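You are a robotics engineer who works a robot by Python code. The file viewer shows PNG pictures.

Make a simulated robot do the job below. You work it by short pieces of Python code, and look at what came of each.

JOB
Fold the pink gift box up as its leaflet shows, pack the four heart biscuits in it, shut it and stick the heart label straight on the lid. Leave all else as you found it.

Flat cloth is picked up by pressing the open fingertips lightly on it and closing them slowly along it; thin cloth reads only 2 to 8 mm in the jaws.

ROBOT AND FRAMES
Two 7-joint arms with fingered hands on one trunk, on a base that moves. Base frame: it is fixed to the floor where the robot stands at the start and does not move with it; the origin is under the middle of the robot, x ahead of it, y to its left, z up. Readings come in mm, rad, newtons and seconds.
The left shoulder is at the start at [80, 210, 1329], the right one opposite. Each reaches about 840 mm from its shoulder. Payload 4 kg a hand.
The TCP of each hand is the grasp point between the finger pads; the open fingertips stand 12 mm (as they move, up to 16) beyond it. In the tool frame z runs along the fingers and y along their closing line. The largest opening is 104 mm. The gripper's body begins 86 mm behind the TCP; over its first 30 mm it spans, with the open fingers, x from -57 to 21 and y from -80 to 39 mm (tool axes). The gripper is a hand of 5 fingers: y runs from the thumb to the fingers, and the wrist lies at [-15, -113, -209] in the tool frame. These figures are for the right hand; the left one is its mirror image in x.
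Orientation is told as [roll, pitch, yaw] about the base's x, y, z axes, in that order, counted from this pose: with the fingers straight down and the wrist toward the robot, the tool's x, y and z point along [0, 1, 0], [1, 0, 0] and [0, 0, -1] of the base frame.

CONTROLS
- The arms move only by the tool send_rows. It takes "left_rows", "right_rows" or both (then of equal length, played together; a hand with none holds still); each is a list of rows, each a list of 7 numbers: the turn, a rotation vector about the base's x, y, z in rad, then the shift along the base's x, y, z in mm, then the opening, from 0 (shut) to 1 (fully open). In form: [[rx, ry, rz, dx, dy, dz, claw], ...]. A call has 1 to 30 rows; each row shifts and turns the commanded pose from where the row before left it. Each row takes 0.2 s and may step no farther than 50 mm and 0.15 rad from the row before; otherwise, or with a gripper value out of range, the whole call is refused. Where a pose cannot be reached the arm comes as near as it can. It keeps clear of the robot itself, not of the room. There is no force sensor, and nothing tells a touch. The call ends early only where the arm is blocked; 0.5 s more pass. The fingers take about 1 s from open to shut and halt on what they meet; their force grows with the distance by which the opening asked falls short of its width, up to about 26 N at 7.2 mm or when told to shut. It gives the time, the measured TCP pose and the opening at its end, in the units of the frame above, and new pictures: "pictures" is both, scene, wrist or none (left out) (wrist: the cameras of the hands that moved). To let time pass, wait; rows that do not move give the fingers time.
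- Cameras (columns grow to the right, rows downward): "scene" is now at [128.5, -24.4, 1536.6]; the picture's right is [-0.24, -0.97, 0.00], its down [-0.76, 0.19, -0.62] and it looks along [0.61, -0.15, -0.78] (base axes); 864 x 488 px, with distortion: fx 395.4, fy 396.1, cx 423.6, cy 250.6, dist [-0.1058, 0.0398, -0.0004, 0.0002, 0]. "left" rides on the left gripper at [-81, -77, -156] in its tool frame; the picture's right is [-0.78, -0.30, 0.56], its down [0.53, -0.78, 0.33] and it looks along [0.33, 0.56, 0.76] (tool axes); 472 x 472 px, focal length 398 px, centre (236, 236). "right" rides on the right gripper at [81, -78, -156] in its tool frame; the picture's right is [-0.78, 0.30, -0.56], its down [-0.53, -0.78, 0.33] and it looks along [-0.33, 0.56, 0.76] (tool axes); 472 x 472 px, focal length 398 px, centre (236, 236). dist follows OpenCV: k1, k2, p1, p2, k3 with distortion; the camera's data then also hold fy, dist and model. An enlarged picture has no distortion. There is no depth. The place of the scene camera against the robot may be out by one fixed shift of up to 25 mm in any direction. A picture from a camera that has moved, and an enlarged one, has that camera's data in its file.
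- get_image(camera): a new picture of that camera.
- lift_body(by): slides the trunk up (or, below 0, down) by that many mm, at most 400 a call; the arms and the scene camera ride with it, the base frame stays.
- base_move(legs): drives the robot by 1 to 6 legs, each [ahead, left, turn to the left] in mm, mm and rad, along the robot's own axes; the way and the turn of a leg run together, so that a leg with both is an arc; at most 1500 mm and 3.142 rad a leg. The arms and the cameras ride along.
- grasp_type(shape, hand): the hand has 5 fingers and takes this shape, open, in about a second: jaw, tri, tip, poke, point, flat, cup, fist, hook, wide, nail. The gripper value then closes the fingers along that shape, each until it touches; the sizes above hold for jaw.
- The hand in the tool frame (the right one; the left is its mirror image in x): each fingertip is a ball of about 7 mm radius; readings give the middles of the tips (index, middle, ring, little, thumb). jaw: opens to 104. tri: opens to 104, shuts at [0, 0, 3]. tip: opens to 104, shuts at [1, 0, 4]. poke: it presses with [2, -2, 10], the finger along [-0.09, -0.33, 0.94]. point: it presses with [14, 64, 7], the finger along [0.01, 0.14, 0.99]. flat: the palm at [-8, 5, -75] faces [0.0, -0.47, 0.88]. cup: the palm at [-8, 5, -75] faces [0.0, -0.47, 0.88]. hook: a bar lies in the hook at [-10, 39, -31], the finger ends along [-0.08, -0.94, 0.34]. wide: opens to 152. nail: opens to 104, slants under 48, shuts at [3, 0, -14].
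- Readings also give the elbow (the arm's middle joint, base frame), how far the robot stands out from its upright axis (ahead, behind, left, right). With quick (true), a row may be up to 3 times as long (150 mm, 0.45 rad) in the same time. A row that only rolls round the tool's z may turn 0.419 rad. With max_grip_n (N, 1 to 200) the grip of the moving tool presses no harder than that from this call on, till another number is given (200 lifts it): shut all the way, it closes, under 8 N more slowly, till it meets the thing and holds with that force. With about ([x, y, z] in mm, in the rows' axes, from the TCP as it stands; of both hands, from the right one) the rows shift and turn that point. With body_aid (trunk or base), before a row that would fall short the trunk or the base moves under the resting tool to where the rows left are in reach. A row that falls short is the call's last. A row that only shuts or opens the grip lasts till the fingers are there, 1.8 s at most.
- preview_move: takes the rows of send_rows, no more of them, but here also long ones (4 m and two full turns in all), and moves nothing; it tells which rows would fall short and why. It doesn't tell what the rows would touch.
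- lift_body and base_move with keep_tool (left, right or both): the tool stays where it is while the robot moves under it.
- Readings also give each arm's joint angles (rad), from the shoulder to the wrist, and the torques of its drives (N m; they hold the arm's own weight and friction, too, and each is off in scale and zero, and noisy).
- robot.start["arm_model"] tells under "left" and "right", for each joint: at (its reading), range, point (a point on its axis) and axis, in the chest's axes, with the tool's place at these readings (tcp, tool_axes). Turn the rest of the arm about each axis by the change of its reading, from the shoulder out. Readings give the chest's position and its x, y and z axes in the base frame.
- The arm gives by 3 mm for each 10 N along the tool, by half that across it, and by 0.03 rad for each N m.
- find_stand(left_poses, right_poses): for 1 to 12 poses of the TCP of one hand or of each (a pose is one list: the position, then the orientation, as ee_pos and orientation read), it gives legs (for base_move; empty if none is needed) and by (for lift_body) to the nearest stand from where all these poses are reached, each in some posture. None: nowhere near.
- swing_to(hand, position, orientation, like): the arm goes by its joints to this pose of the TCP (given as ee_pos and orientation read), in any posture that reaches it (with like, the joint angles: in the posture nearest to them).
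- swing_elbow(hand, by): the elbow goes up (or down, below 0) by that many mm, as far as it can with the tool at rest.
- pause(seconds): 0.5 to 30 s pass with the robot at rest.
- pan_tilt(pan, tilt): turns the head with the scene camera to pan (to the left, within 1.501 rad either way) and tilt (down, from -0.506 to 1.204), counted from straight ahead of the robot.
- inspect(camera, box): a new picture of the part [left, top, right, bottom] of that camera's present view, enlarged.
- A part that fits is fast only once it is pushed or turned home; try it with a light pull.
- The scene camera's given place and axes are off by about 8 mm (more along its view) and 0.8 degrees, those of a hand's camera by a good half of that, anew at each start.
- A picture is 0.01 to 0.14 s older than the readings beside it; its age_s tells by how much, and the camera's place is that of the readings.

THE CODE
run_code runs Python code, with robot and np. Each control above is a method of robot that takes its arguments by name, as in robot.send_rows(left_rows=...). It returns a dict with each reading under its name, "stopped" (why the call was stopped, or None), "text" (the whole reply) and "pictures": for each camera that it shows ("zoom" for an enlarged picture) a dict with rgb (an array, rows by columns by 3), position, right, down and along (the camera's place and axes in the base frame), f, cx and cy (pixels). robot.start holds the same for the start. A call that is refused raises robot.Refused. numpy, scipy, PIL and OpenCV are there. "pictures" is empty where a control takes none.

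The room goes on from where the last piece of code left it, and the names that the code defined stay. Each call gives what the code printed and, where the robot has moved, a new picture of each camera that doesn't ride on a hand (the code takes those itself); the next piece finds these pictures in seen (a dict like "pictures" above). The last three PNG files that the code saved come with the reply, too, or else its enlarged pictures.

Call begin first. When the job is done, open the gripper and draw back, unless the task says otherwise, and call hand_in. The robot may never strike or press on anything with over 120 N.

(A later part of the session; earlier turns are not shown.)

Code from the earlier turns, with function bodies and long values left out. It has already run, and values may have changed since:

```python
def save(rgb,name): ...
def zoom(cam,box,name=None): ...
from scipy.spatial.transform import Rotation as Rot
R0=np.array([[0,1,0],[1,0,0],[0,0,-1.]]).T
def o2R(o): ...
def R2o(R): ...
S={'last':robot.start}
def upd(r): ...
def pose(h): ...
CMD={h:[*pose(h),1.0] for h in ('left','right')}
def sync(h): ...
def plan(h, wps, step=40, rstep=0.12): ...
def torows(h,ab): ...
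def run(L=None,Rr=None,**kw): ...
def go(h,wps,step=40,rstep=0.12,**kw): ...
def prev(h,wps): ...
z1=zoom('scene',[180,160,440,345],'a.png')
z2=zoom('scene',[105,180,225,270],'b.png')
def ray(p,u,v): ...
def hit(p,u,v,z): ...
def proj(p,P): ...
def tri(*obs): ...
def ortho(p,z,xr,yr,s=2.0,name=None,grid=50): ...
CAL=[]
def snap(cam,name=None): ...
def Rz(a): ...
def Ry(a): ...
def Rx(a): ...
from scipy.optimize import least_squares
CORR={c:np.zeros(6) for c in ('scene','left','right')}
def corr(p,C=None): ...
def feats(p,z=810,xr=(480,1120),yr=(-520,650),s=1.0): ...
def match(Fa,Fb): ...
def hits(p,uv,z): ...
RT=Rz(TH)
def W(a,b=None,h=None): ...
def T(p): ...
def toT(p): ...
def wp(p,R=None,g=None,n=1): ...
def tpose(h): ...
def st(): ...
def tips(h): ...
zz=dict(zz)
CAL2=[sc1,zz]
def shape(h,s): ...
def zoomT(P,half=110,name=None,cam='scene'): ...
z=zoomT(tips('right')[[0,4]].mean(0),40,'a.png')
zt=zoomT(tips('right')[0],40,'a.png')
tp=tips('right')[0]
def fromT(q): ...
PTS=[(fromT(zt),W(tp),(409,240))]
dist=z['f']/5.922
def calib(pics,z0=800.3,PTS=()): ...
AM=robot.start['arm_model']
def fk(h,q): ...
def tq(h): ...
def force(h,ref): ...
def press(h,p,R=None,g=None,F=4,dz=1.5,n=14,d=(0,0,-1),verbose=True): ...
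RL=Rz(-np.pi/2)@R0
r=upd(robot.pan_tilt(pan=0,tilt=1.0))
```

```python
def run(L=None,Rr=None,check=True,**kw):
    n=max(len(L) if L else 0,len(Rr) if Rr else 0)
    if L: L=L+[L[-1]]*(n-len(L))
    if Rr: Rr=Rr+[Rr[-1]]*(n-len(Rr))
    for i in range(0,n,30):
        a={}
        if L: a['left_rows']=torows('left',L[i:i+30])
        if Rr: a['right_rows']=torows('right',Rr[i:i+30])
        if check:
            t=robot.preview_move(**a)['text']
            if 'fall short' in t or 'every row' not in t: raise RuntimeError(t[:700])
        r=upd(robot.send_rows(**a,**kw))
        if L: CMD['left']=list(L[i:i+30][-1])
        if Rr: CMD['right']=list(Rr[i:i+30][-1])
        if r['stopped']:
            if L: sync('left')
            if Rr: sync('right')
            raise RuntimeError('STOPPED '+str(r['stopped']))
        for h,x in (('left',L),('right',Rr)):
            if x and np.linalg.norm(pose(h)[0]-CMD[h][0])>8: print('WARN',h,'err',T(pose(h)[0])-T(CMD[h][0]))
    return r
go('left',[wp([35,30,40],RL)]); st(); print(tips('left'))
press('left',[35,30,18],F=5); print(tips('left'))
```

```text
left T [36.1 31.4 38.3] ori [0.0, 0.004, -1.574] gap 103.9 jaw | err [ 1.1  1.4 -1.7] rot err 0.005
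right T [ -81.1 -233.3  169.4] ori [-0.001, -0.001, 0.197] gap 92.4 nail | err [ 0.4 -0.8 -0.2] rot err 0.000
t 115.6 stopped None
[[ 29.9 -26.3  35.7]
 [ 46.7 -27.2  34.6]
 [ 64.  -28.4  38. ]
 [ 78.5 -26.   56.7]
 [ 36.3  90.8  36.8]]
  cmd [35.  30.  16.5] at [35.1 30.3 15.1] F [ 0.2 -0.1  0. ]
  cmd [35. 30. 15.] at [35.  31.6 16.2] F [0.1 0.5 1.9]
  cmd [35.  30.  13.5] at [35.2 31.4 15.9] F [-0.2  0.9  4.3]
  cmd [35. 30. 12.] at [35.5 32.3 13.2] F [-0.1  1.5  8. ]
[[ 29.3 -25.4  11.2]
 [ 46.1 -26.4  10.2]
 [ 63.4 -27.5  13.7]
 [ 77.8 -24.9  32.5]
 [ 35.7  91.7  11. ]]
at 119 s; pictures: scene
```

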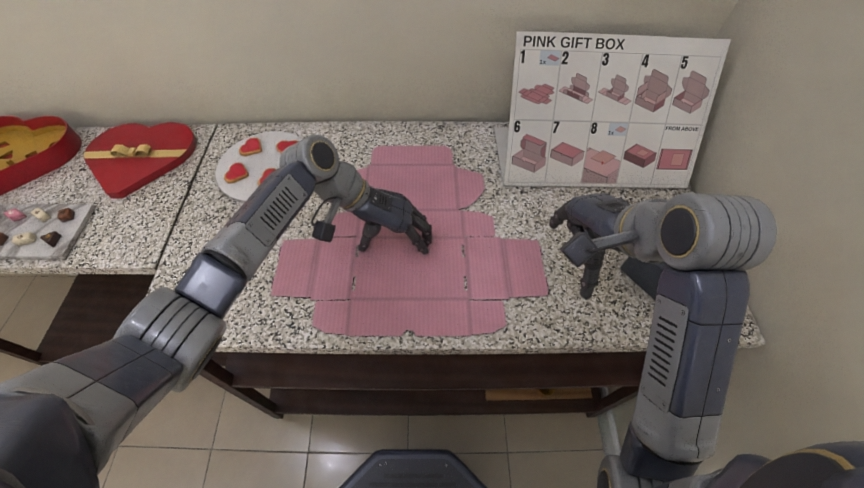

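```python
def at(h,pt_tool,P,R): return np.array(P,float)-R@np.array(pt_tool,float)
Rn=Ry(-0.06)@R0
go('right',[wp([-120,-120,80],Rn,0.42)]); print(S['last']['right_fingertips'],S['last']['right_finger_gap'])
th=np.array(S['last']['right_fingertips'][4])
go('right',[wp(at('right',th,[-150,-55,30],Rn),Rn)])
pc=press('right',at('right',th,[-150,-55,15],Rn),F=2,dz=1.0); print(tips('right'))
z=zoomT(tips('right')[4],40,'a.png'); snap('right','b.png'); snap('left','c.png');
```

```text
[[1.2, 27.5, -14.5], [-9.5, -4.5, -46.8], [-25.0, -7.8, -55.6], [-35.8, -8.0, -62.3], [1.8, -29.8, -12.8]] 45.3
  cmd [-119.5  -56.8    3. ] at [-119.1  -55.6    3.8] F [-0.6 -0.3  0.8]
  cmd [-119.5  -56.8    2. ] at [-120.1  -56.5    2.5] F [-0.4 -0.1  0.4]
  cmd [-119.5  -56.8    1. ] at [-120.4  -56.3    2.3] F [-0.4 -0.3  0.5]
  cmd [-119.5  -56.8    0. ] at [-119.3  -56.1   -0.6] F [-0.8  0.   0.6]
  cmd [-119.5  -56.8   -1. ] at [-118.8  -55.7   -1. ] F [ 0.4 -0.2 -0.1]
  cmd [-119.5  -56.8   -2. ] at [-120.3  -57.    -1.7] F [-0.3 -0.2  0.4]
  cmd [-119.5  -56.8   -3. ] at [-117.9  -56.8   -2.4] F [-0.1  0.  -0. ]
  cmd [-119.5  -56.8   -4. ] at [-119.5  -56.9   -5.4] F [-0.3 -0.1  0.3]
  cmd [-119.5  -56.8   -5. ] at [-119.9  -56.8   -5.3] F [-0.  -0.2  0.1]
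  cmd [-119.5  -56.8   -6. ] at [-119.7  -56.7   -5.9] F [2.3 0.2 0.1]
  cmd [-119.5  -56.8   -7. ] at [-119.9  -56.6   -5.9] F [-0.1 -0.7  3.8]
[[ -91.7  -55.7   10. ]
 [-127.4  -66.1   40.5]
 [-131.3  -81.6   49.1]
 [-131.9  -92.4   55.8]
 [-149.9  -55.6    7.6]]
at 130 s; pictures: scene, a.png, b.png, c.png
```

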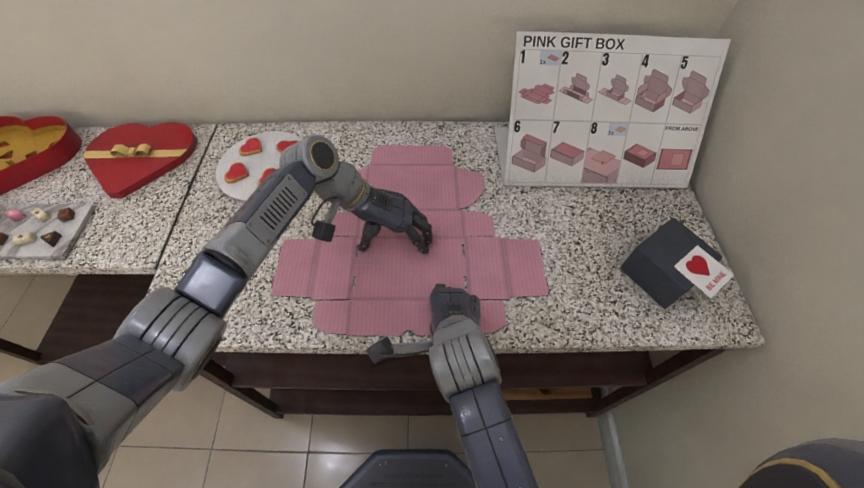

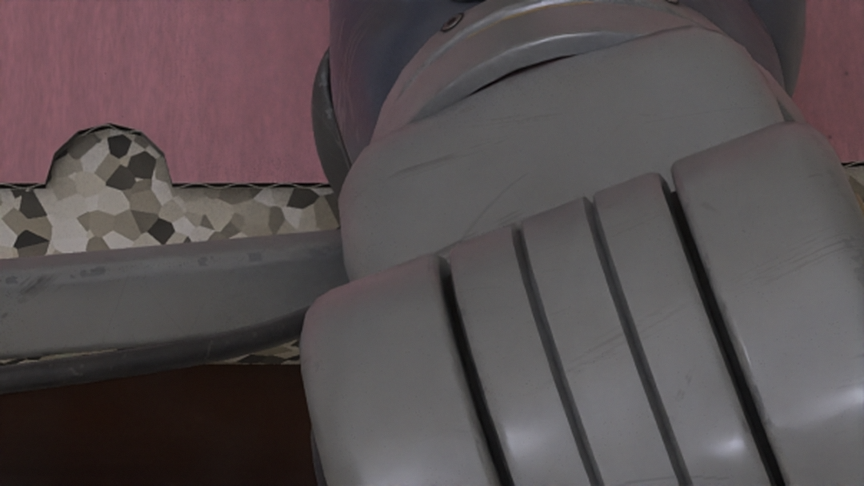

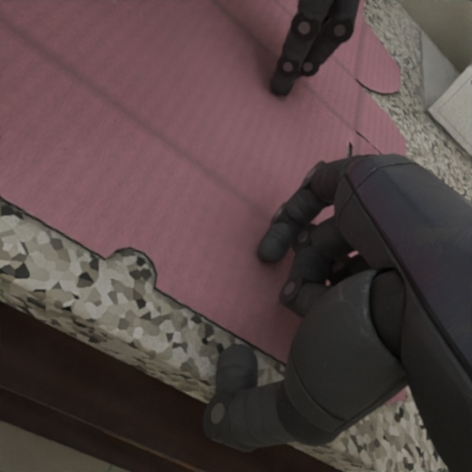

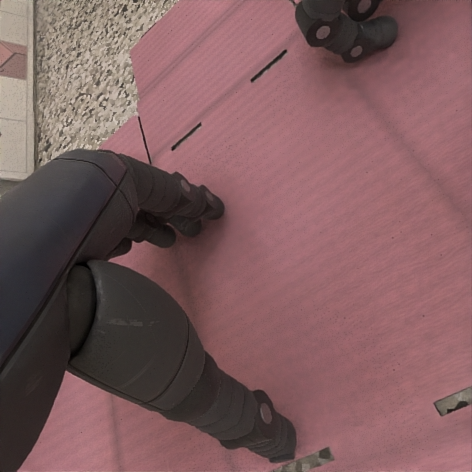

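```python
Rn=Ry(-0.11)@R0
ref=S['ref_right']
for a in [-149,-146,-143,-141,-139,-137]:
    go('right',[wp(at('right',th,[a,-55,4.5],Rn),Rn)]); print(a,tips('right')[[0,4]].ravel(),force('right',ref))
zoom('right',[150,270,330,450],'a.png')
```

```text
-149 [ -91.6  -54.2   13.7 -149.6  -54.     8.9] [-2.5 -0.1  4.5]
-146 [ -86.1  -54.3   13.1 -144.2  -54.2    8.5] [-0.9  0.3  2.5]
-143 [ -83.2  -54.2   12.7 -141.4  -53.3    7. ] [-3.7 -1.1  3.6]
-141 [ -82.9  -54.8   12.6 -142.1  -55.1    6.5] [-4.4 -1.3  3.4]
-139 [ -82.1  -53.8   14.6 -141.7  -54.3    8.4] [-6.5 -1.1  5.8]
-137 [ -79.1  -55.3   13.3 -138.   -54.7    8.2] [-7.4 -0.9  5.1]
at 134 s; pictures: scene, a.png
```

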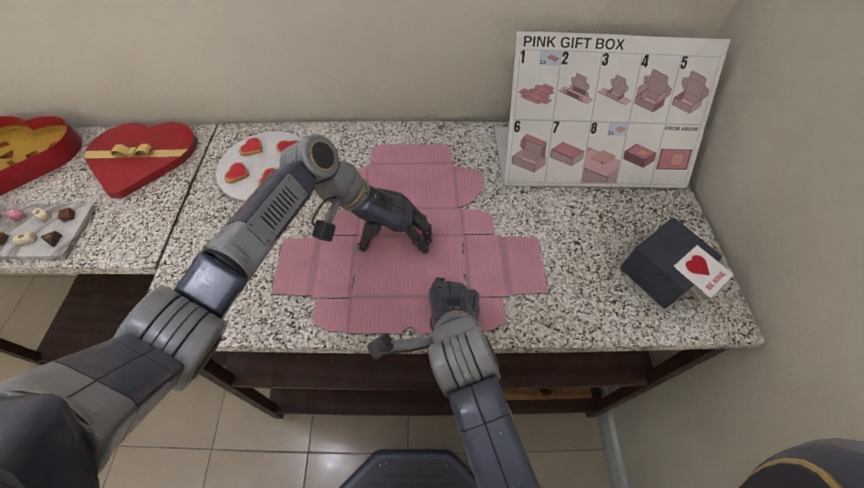

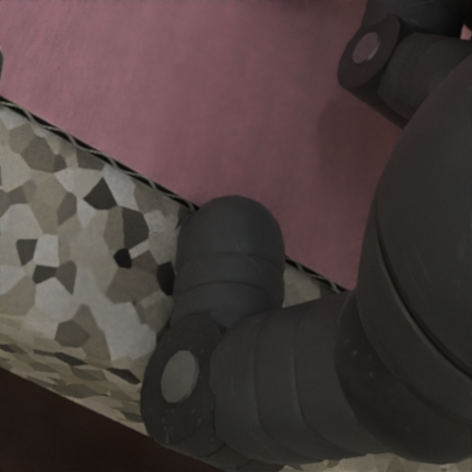

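```python
go('right',[wp(at('right',th,[-137,-55,10],Rn),Rn,None,2),wp(at('right',th,[-136,-55,20],Rn),Rn,None,3)]); print(tips('right')[[0,4]].ravel(),force('right',ref))
zoom('right',[100,200,350,450],'a.png'); z=zoomT([-110,0,0],70,'b.png')
```

```text
[ -76.7  -55.6   28.5 -134.2  -55.2   22.6] [ 0.5  0.2 -0.8]
at 135 s; pictures: scene, a.png, b.png
```

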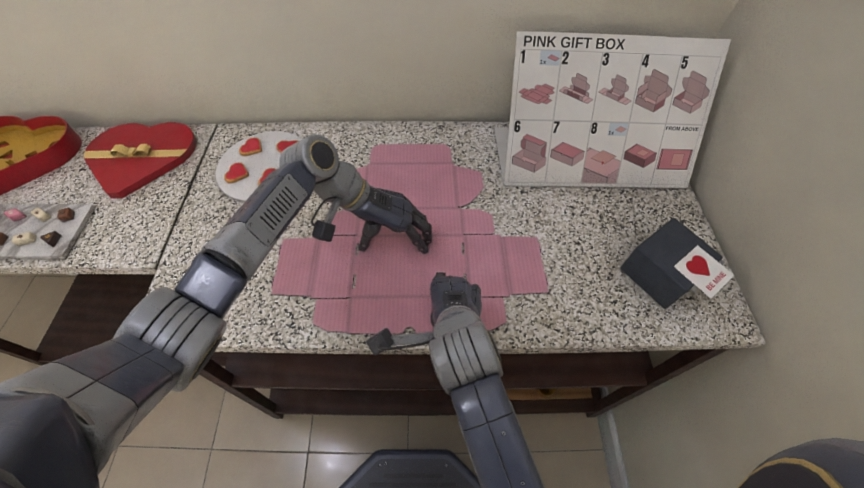

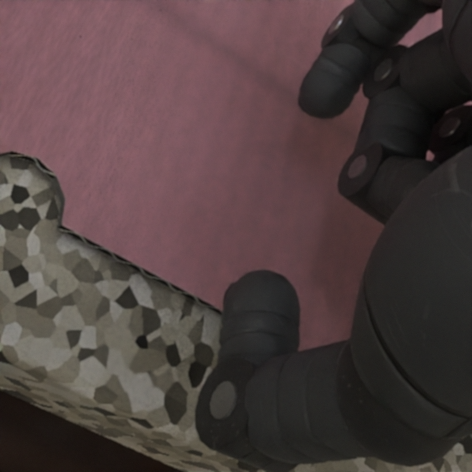

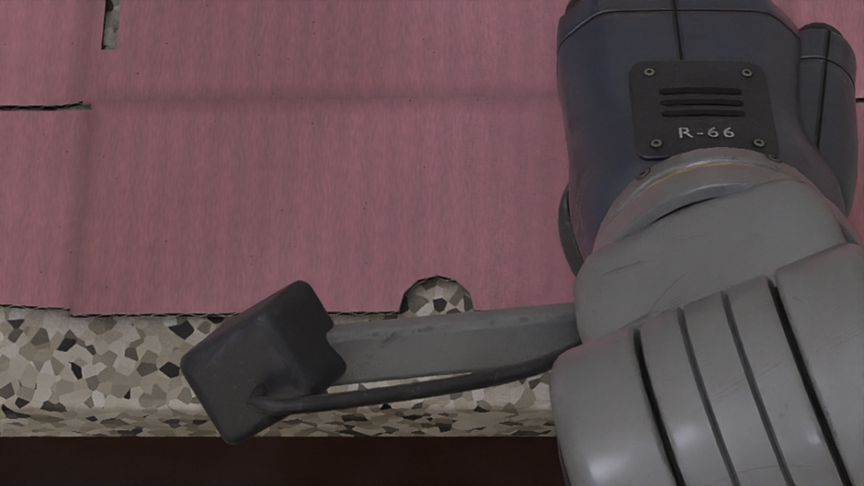

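```python
Rn=Ry(-0.22)@R0
go('right',[wp([-125,-55,45],Rn,0.6,3)]); print(S['last']['right_fingertips'],S['last']['right_finger_gap'])
th=np.array(S['last']['right_fingertips'][4])
go('right',[wp(at('right',th,[-146,-55,25],Rn),Rn)])
pc=press('right',at('right',th,[-146,-55,14],Rn),F=2,dz=1.0); print(tips('right')[[0,4]], 'cmd thumb',pc+Rn@th)
zoom('right',[130,290,310,470],'a.png');
```

```text
[[-0.1, 38.0, -3.2], [-9.5, -4.5, -46.8], [-25.0, -7.8, -55.6], [-35.8, -8.0, -62.3], [0.1, -38.9, -4.1]] 61.6
  cmd [-107.1  -55.1   17.5] at [-105.7  -53.8   17.1] F [-0.6 -0.1  0.1]
  cmd [-107.1  -55.1   16.5] at [-105.8  -55.1   16.7] F [-1.3 -0.2  0.9]
  cmd [-107.1  -55.1   15.5] at [-105.3  -54.6   16.3] F [-0.7 -0.2  0.8]
  cmd [-107.1  -55.1   14.5] at [-106.2  -54.4   15.1] F [-0.3 -0.1  0.2]
  cmd [-107.1  -55.1   13.5] at [-106.   -55.3   12.5] F [-1.8 -0.2  2.2]
[[ -69.6  -55.4   23.8]
 [-144.9  -55.    10. ]] cmd thumb [-146.  -55.    9.]
at 141 s; pictures: scene, a.png
```

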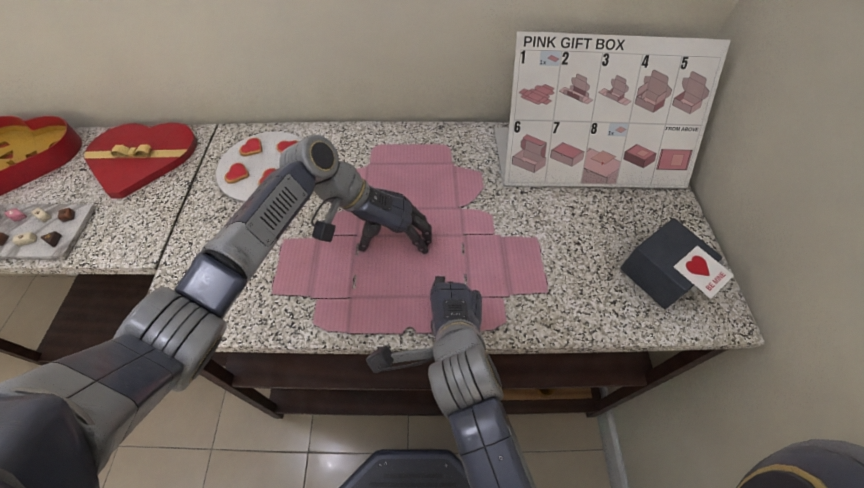

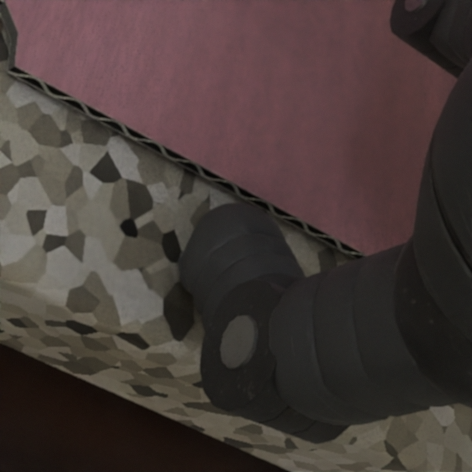

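```python
ref=S['ref_right']; ims=[]
for a in [-140,-136,-133,-131,-129]:
    go('right',[wp(at('right',th,[a,-55,8.5],Rn),Rn)]); print(a,tips('right')[4],force('right',ref))
    ims.append(zoom('right',[130,290,310,470])['rgb'])
go('right',[wp(at('right',th,[-128,-55,13],Rn),Rn,None,2),wp(at('right',th,[-126,-55,22],Rn),Rn,None,3)]); print(tips('right')[[4]].ravel(),force('right',ref))
ims.append(zoom('right',[130,290,310,470])['rgb'])
save(np.vstack([np.hstack(ims[:3]),np.hstack(ims[3:])]),'a.png')
```

```text
-140 [-141.3  -55.6    9.1] [-2.   0.2  3.4]
-136 [-137.6  -54.6    9. ] [-3.6 -0.2  4.5]
-133 [-133.9  -54.2    9.3] [-3.6  0.1  4.1]
-131 [-133.9  -55.8   10.2] [-7.2 -0.2  6.9]
-129 [-131.8  -54.8    8.9] [-9.  -0.4  6.8]
[-126.   -55.1   20.4] [ 0.4  0.3 -0.8]
at 146 s; pictures: scene, a.png
```

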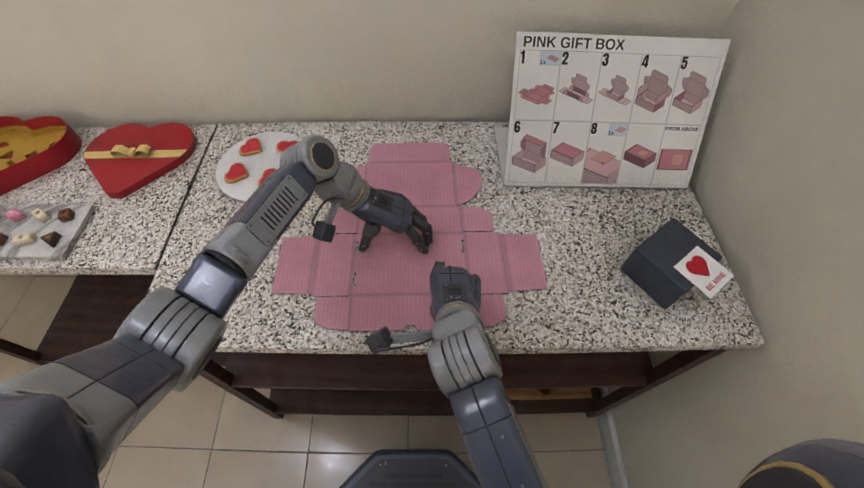

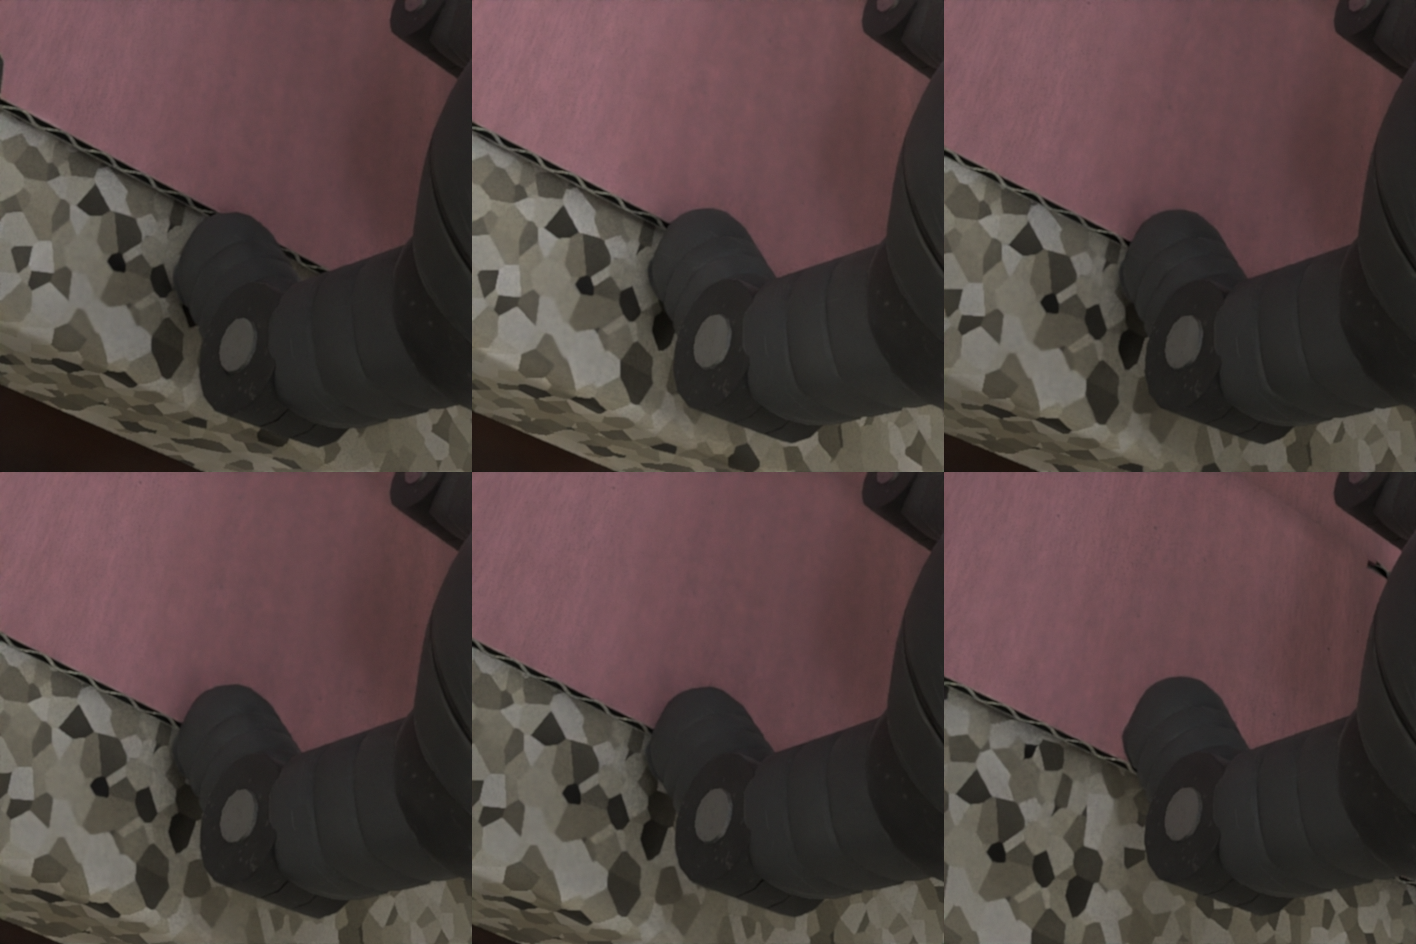

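```python
w=toT(snap('right')); z=zoomT([-60,0,0],130)
a=ortho(w,2,(-170,-40),(-120,140),4,None,20); b=ortho(z,2,(-170,-40),(-120,140),4,None,20)
save(np.vstack([a,b]),'a.png'); save(z['rgb'],'b.png'); print(w['position'],z['position'])
```

```text
[-199.    28.7  156.8] [-376.8  -18.1  637.4]
at 146 s; pictures: a.png, b.png
```

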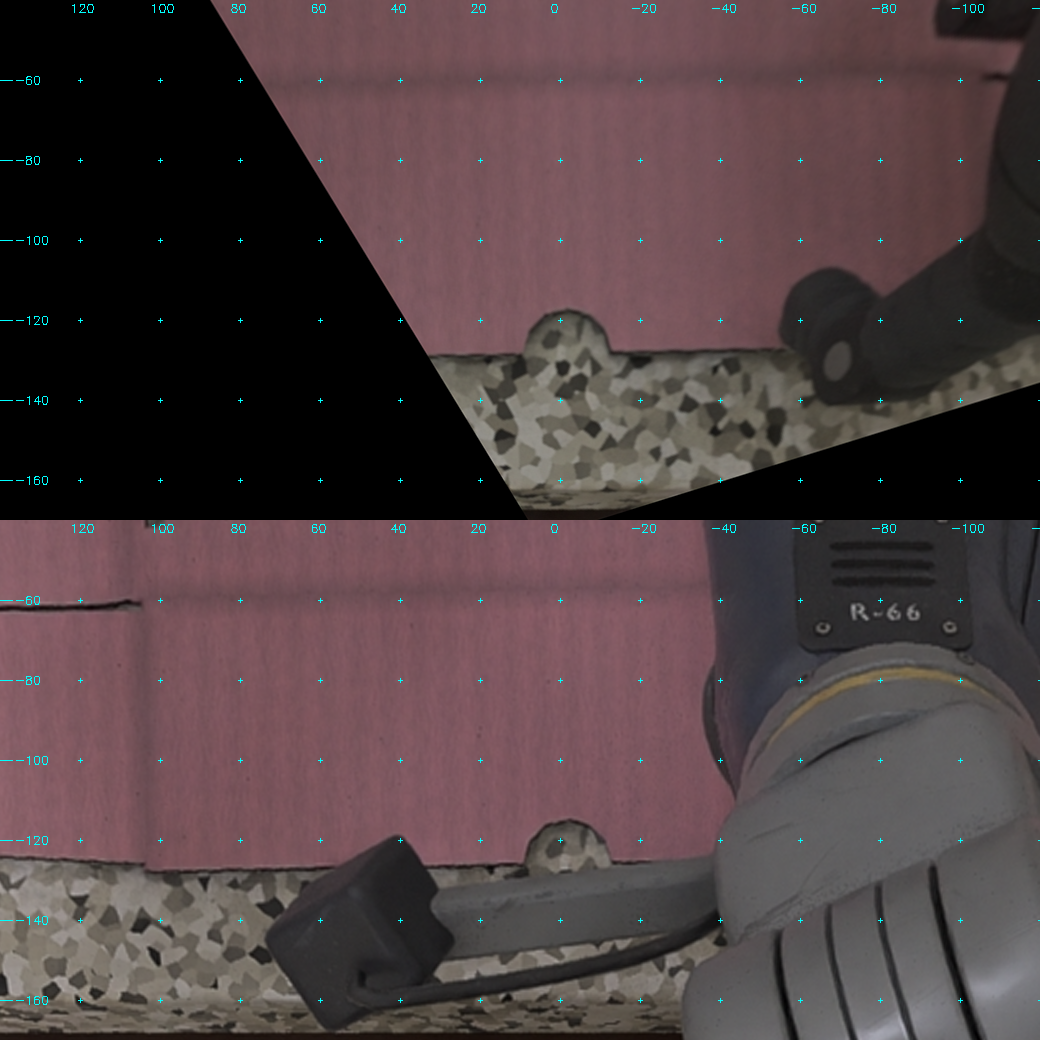

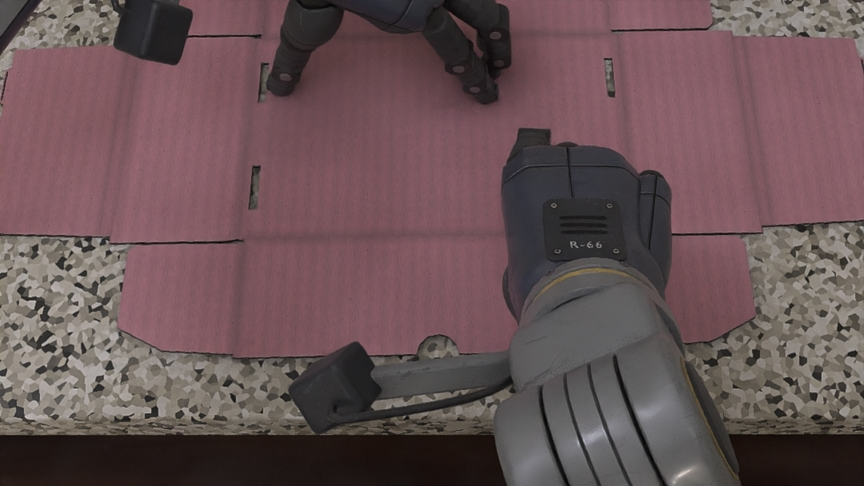

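```python
print('left F',force('left',S['ref_left']),tips('left'))
go('right',[wp([-150,-150,120],Ry(-0.2)@R0),wp([-160,-260,160],R0)])
print('left F',force('left',S['ref_left']))
p=T(CMD['left'][0]); go('left',[wp(p+[0,0,-1]),wp(p+[-30,0,-1],None,None,5)]); print('left F',force('left',S['ref_left']),tips('left'))
z=zoomT([0,0,0],200); ortho(z,2,(-260,200),(-280,280),2.0,'b.png',50);
```

```text
left F [ 2.  -0.   5.9] [[ 30.4 -26.7  11.4]
 [ 47.6 -29.5  11. ]
 [ 64.5 -28.7  13.9]
 [ 78.9 -26.   32.6]
 [ 36.4  90.4  11.1]]
left F [ 1.9 -0.7  6.7]
left F [3.2 0.4 8.7] [[  1.4 -27.2  12.3]
 [ 18.2 -28.2  10.3]
 [ 35.5 -29.   15. ]
 [ 49.8 -26.2  33.8]
 [  6.7  89.9  11.7]]
at 150 s; pictures: scene, b.png
```

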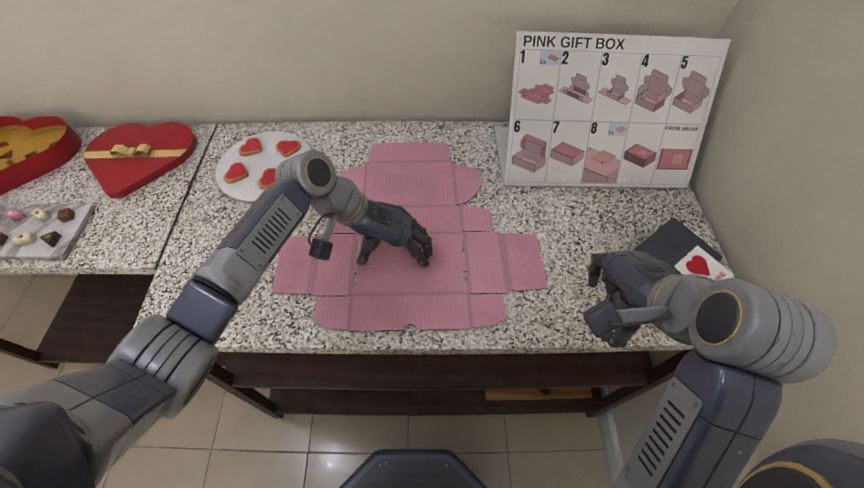

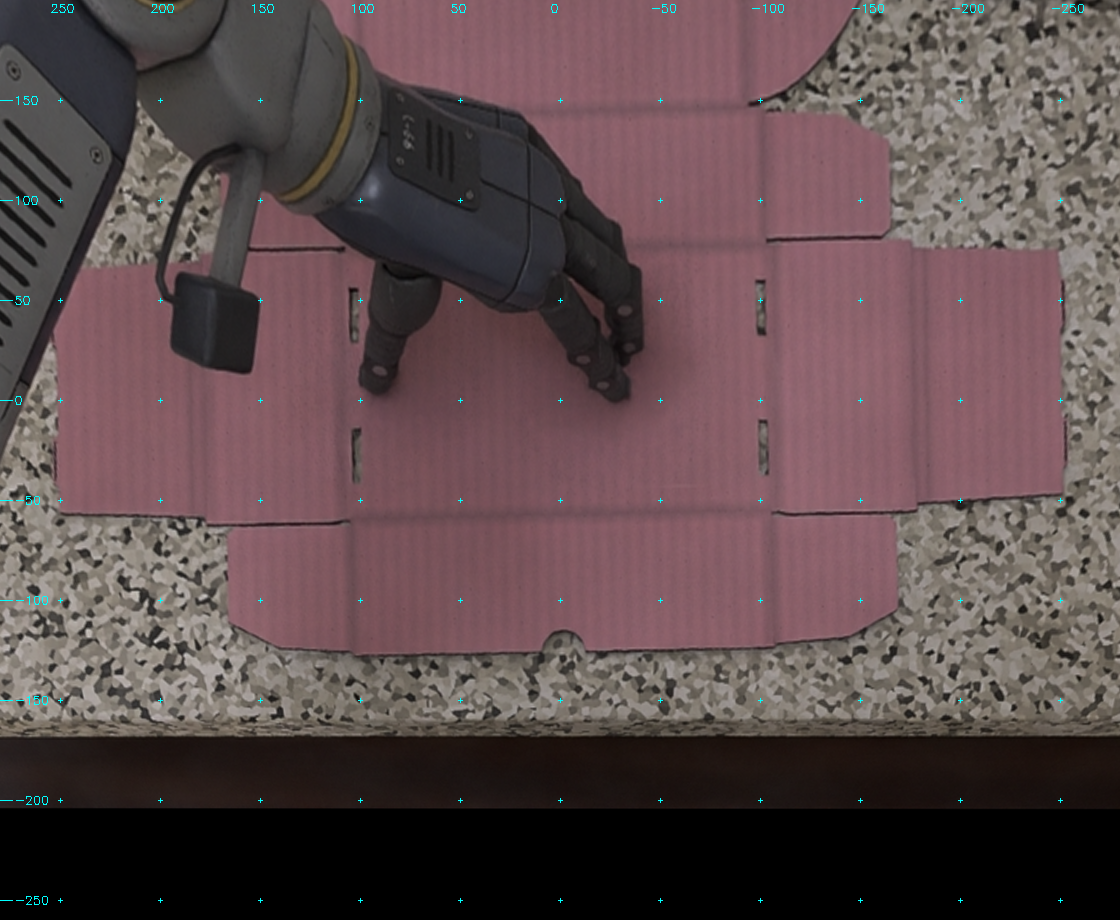

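```python
p=T(CMD['left'][0]); go('left',[wp(p+[0,0,80])])
shape('left','flat'); shape('right','flat')
mL=np.array(S['last']['left_fingertips'][1]); mR=np.array(S['last']['right_fingertips'][1]); print(mL,mR)
RfL=Rz(-0.5)@R0; RfR=Rz(0.5)@R0
run(plan('left',[wp(at('left',mL,[50,130,70],RfL),RfL)]),plan('right',[wp(at('right',mR,[50,-130,70],RfR),RfR)]))
pl=press('left',at('left',mL,[50,130,17],RfL),F=3,dz=2); pr=press('right',at('right',mR,[50,-130,17],RfR),F=3,dz=2)
print(tips('left'),tips('right'))
run(plan('left',[wp(pl+[-30,0,0],None,None,4)]),plan('right',[wp(pr+[-33,0,0],None,None,4)]))
print(force('left',S['ref_left']),force('right',S['ref_right']))
z=zoomT([0,0,0],200); ortho(z,2,(-260,200),(-280,280),2.0,'b.png',50);
```

```text
[ 11.2 106.6 -18.9] [-10.8  98.6 -13.7]
  cmd [-48.9 171.3  -3.9] at [-48.5 172.   -4.3] F [-0.4  0.4  0.5]
  cmd [-48.9 171.3  -5.9] at [-47.5 171.7  -6. ] F [ 0.1  0.3 -0.2]
  cmd [-48.9 171.3  -7.9] at [-48.4 172.7  -7.3] F [-0.   0.5  0.4]
  cmd [-48.9 171.3  -9.9] at [-48.  172.7  -9.9] F [-0.   0.2  0.3]
  cmd [-48.9 171.3 -11.9] at [-50.  171.7 -11.2] F [0.1 0.5 1.4]
  cmd [-48.9 171.3 -13.9] at [-48.8 173.5 -12. ] F [-0.3  1.   3.1]
  cmd [ -41.7 -167.8    1.3] at [ -41.5 -165.5    0.7] F [-0.2  0.2 -0.2]
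  cmd [ -41.7 -167.8   -0.7] at [ -42.  -167.6   -0.1] F [-0.2  0.1 -0.3]
  cmd [ -41.7 -167.8   -2.7] at [ -40.5 -167.2   -1.2] F [-0.1  0.  -0.3]
  cmd [ -41.7 -167.8   -4.7] at [ -40.8 -167.5   -4.2] F [ 0.4  0.2 -0.8]
  cmd [ -41.7 -167.8   -6.7] at [ -41.2 -167.7   -6.7] F [-0.1  0.  -0.2]
  cmd [ -41.7 -167.8   -8.7] at [ -44.1 -167.7   -8.4] F [-0.3 -0.1 -0.1]
  cmd [ -41.7 -167.8  -10.7] at [ -39.4 -167.6  -11.4] F [-0.3 -0.1  0.2]
  cmd [ -41.7 -167.8  -12.7] at [ -41.6 -168.1  -12.8] F [0.4 0.2 0. ]
  cmd [ -41.7 -167.8  -14.7] at [ -41.5 -167.1  -11.6] F [ 0.7 -0.1  2.1]
  cmd [ -41.7 -167.8  -16.7] at [ -41.3 -167.7  -15. ] F [ 0.9 -0.3  3.6]
[[ 30.7 114.6  14.5]
 [ 50.1 129.8   8.3]
 [ 53.3 152.7  13.2]
 [ 42.7 184.1  22.3]
 [-18.2 109.4  35.1]] [[  38.5 -110.4   12.6]
 [  58.1 -126.1    7.3]
 [  59.4 -150.7   10.2]
 [  50.2 -180.6   22.2]
 [ -12.8 -105.2   32.9]]
[1.3 2.3 6.8] [5.1 1.  2.7]
at 169 s; pictures: scene, b.png
```

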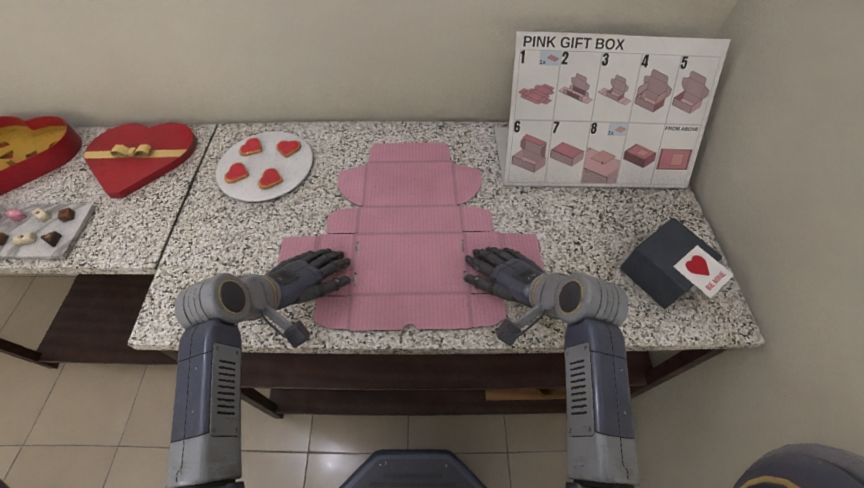

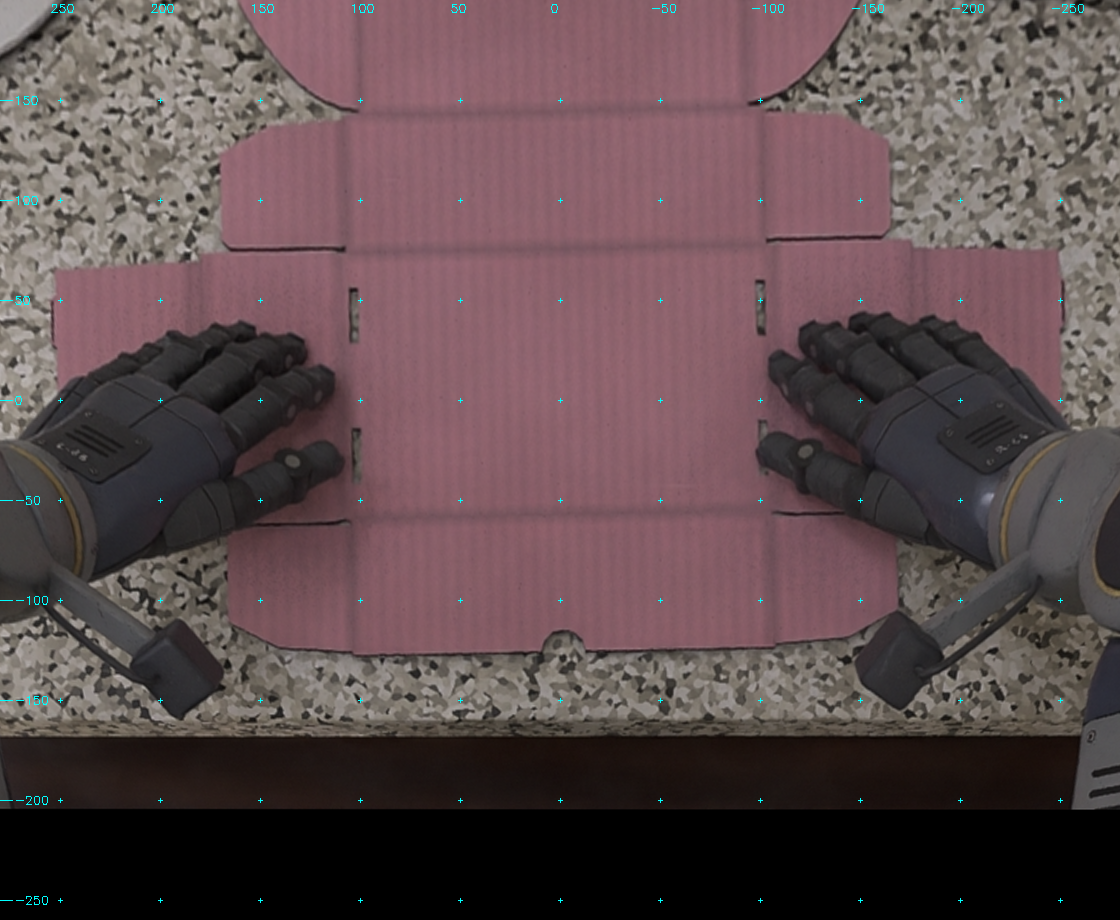

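```python
run(plan('left',[wp(T(CMD['left'][0])+[0,0,90])]),plan('right',[wp(T(CMD['right'][0])+[0,0,90])]))
shape('left','nail'); shape('right','nail')
RnL=Rz(-0.15)@Ry(0.15)@R0; RnR=Rz(0.15)@Ry(0.15)@R0
run(plan('left',[wp([40,215,70],RnL,0.6,4),wp(None,None,0.6,2)]),plan('right',[wp([45,-215,70],RnR,0.6,4),wp(None,None,0.6,2)]))
iL=np.array(S['last']['left_fingertips'][0]); iR=np.array(S['last']['right_fingertips'][0]); print(iL,iR)
pl=press('left',at('left',iL,[82,212,16],RnL),F=1.5,dz=1.5); pr=press('right',at('right',iR,[90,-212,15],RnR),F=1.5,dz=1.5)
print(tips('left')[[0,4]],tips('right')[[0,4]])
run(plan('left',[wp(pl+[-40,0,0],None,None,6)]),plan('right',[wp(pr+[-40,0,0],None,None,6)]))
print(force('left',S['ref_left']),force('right',S['ref_right']))
z=zoomT([0,0,0],200); ortho(z,2,(-260,200),(-280,280),2.0,'b.png',50);
```

```text
[ 0.1 38.4 -3.5] [-0.7 37.4 -4.9]
  cmd [ 43.9 217.7  16.8] at [ 44.3 219.1  17.6] F [-0.7  0.3  1.2]
  cmd [ 43.9 217.7  15.3] at [ 43.1 220.3  14.6] F [-0.6  0.3  1.2]
  cmd [ 43.9 217.7  13.8] at [ 44.7 219.5  14.6] F [-0.5  0.1  1. ]
  cmd [ 43.9 217.7  12.3] at [ 44.1 218.6  11.3] F [-0.3  0.2  0.3]
  cmd [ 43.9 217.7  10.8] at [ 44.3 219.6  10.6] F [-0.3  0.2  1.6]
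  cmd [  52.6 -216.9   14.2] at [  53.  -216.2   12.7] F [ 0.   0.2 -0.4]
  cmd [  52.6 -216.9   12.7] at [  51.4 -216.9   13.1] F [ 0.1 -0.1  0. ]
  cmd [  52.6 -216.9   11.2] at [  50.9 -217.2   10.7] F [-0.6 -0.1  0.7]
  cmd [  52.6 -216.9    9.7] at [  52.6 -216.2   11.2] F [-0.2 -0.1  3.4]
[[ 82.2 212.2   9. ]
 [  7.1 223.6  21.7]] [[  90.  -210.1    9. ]
 [  14.9 -221.9   21.2]]
[0.5 1.2 5. ] [ 2.6 -0.2  4.4]
at 185 s; pictures: scene, b.png
```

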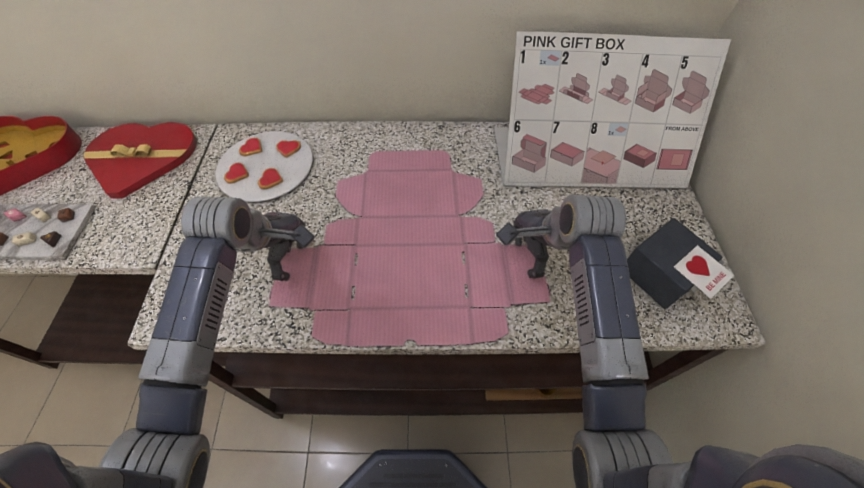

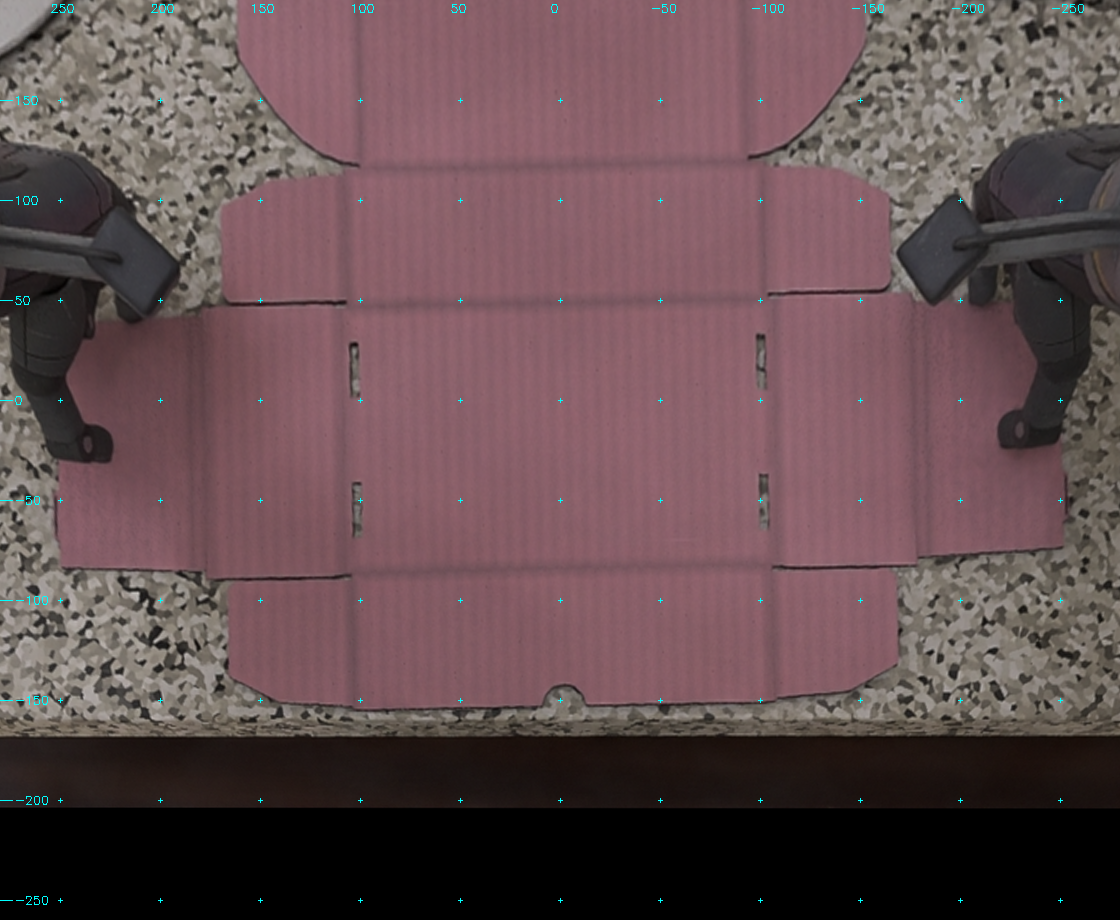

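```python
run(plan('left',[wp(pl+[-148,0,0.5],None,None,14)]),plan('right',[wp(pr+[-157,0,0.5],None,None,14)]))
print(force('left',S['ref_left']),force('right',S['ref_right']))
run(plan('left',[wp(pl+[-143,0,1]),wp(pl+[-143,0,100])]),plan('right',[wp(pr+[-152,0,1]),wp(pr+[-152,0,100])]))
z=zoomT([-100,0,0],200); ortho(z,2,(-300,200),(-280,280),2.0,'b.png',50);
```

```text
[1.7 2.9 5.8] [ 1.1 -1.6  3.7]
at 190 s; pictures: scene, b.png
```

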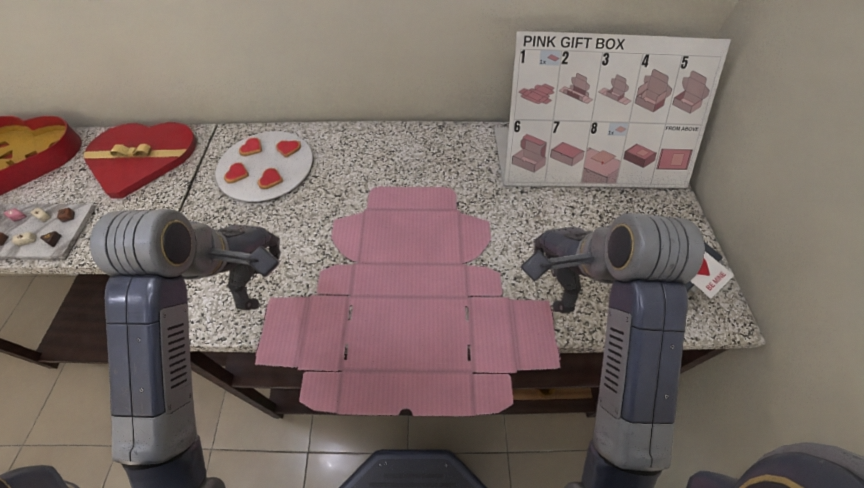

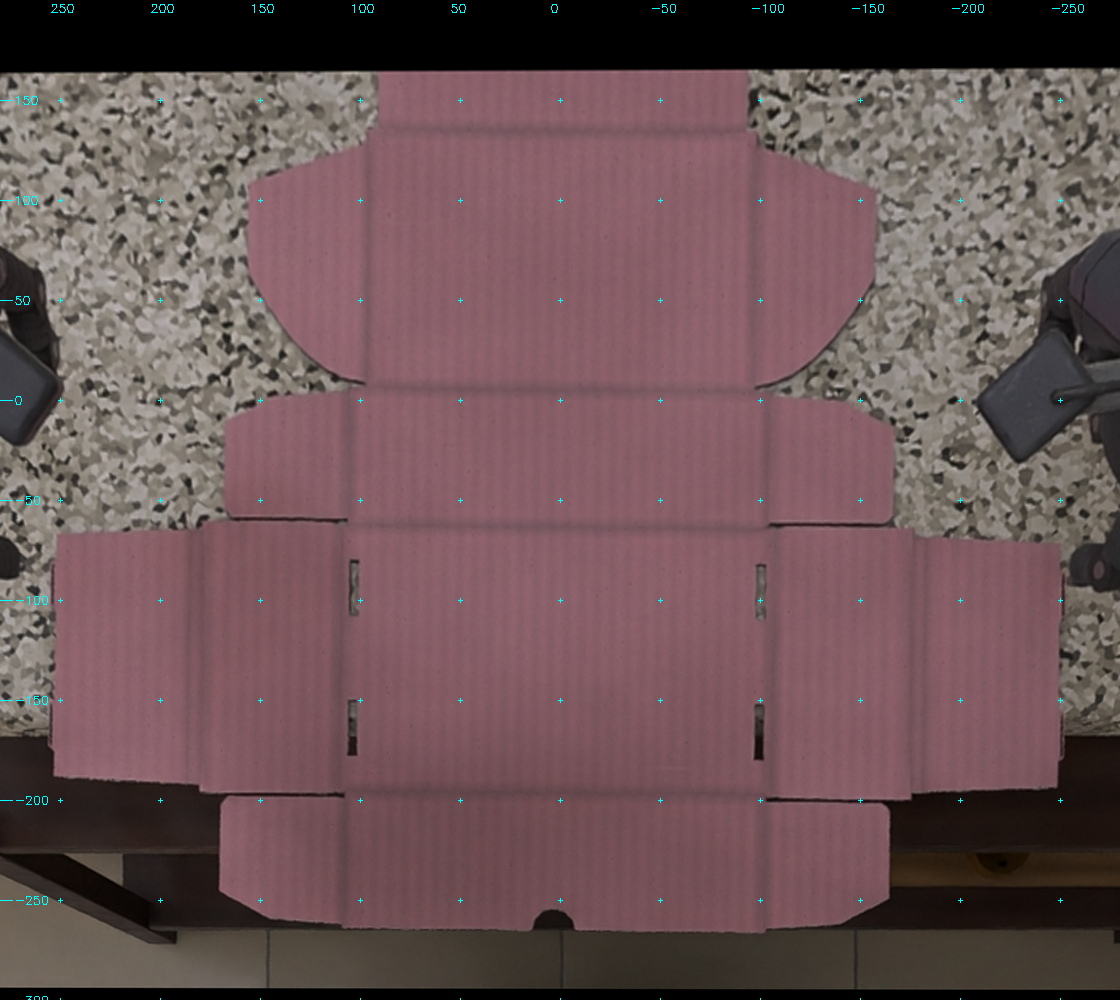

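```python
run(plan('left',[wp([-20,200,130],Rz(-1.0)@R0)]),plan('right',[wp([-100,-220,130],R0)]))
r=upd(robot.base_move(legs=[[-110,0,0]])); sync('left'); sync('right'); st()
shape('left','poke')
go('left',[wp([-125,45,90],RL),wp([-125,45,30],RL)])
pl=press('left',[-125,45,15],F=8,dz=2)
Rn=Ry(-0.45)@R0
go('right',[wp([-260,-100,100],Rn,0.42),wp(None,None,0.42,2)]); th=np.array(S['last']['right_fingertips'][4]); print(th)
go('right',[wp(at('right',th,[-295,-45,40],Rn)),wp(at('right',th,[-290,-45,-16],Rn)),wp(at('right',th,[-253,-45,-16],Rn),None,None,3)]); st(); print(tips('right'))
snap('right','a.png');
```

```text
left T [-129.9  200.2  127.5] ori [0.0, 0.006, -1.001] gap 62.3 nail | err [0. 0. 0.] rot err 0.000
right T [-207.9 -217.3  129.3] ori [-0.002, -0.003, -0.0] gap 62.2 nail | err [0. 0. 0.] rot err 0.000
t 194.3 stopped None
  cmd [-125.   45.   13.] at [-123.8   46.3   14. ] F [-0.4  0.6  1.1]
  cmd [-125.   45.   11.] at [-123.9   46.6   13.5] F [-0.1 -0.1  4.8]
  cmd [-125.   45.    9.] at [-123.5   46.3   13.8] F [ 0.3  1.3 10. ]
[  1.3 -29.8 -15. ]
left T [-125.4   45.4   11.4] ori [0.001, 0.0, -1.569] gap 0.2 poke | err [-0.4  0.4  2.4] rot err 0.002
right T [-218.7  -47.3  -14.3] ori [-0.005, -0.45, 0.001] gap 43.9 nail | err [ 1.  -1.   2.2] rot err 0.005
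t 204.9 stopped None
[[-198.2  -46.    11.4]
 [-243.2  -56.3   25.9]
 [-248.9  -71.8   32.3]
 [-253.7  -82.7   37.6]
 [-252.   -46.   -13.8]]
at 205 s; pictures: scene, a.png
```

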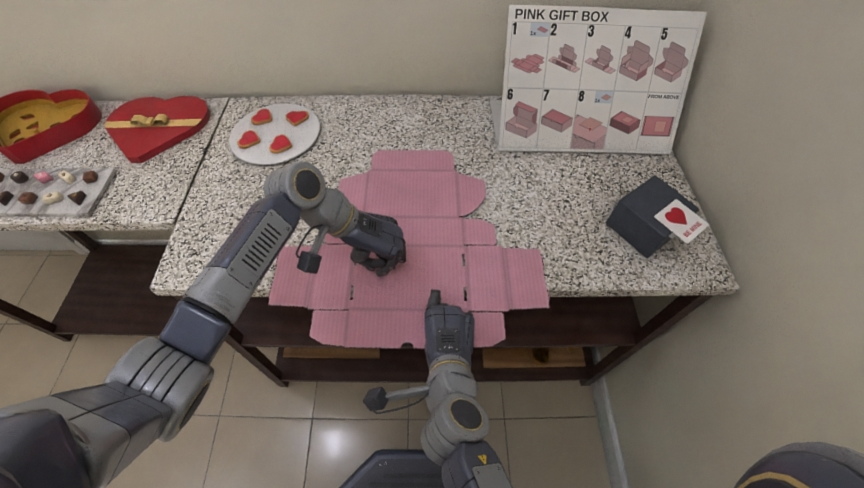

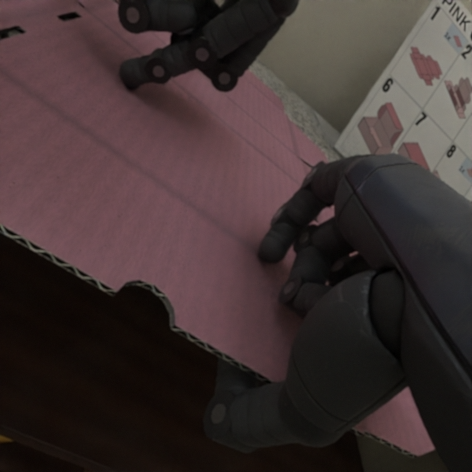

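```python
def arc(c,u,phi,r,off):
    # c: crease point, u: outward unit dir of flat flap; phi deg
    f=np.radians(phi); u=np.array(u,float); up=np.array([0,0,1.])
    return np.array(c,float)+r*(u*np.cos(f)+up*np.sin(f))+off*(u*np.sin(f)-up*np.cos(f))
c=[-197,-45,1]; u=[-1,0,0]
ref=tq('right')
go('right',[wp(at('right',th,arc(c,u,f,55,9.5),Rn)) for f in range(0,46,5)]); print(force('right',ref)); snap('right','a.png')
go('right',[wp(at('right',th,arc(c,u,f,54,9.5),Rn)) for f in range(50,91,5)]); print(force('right',ref)); snap('right','b.png')
go('right',[wp(at('right',th,arc(c,u,f,54,9.5),Rn)) for f in range(80,9,-10)]); snap('right','c.png');
```

```text
[-3.6 -3.5 -7. ]
[-4.7 -1.7 -4.3]
at 212 s; pictures: scene, a.png, b.png, c.png
```

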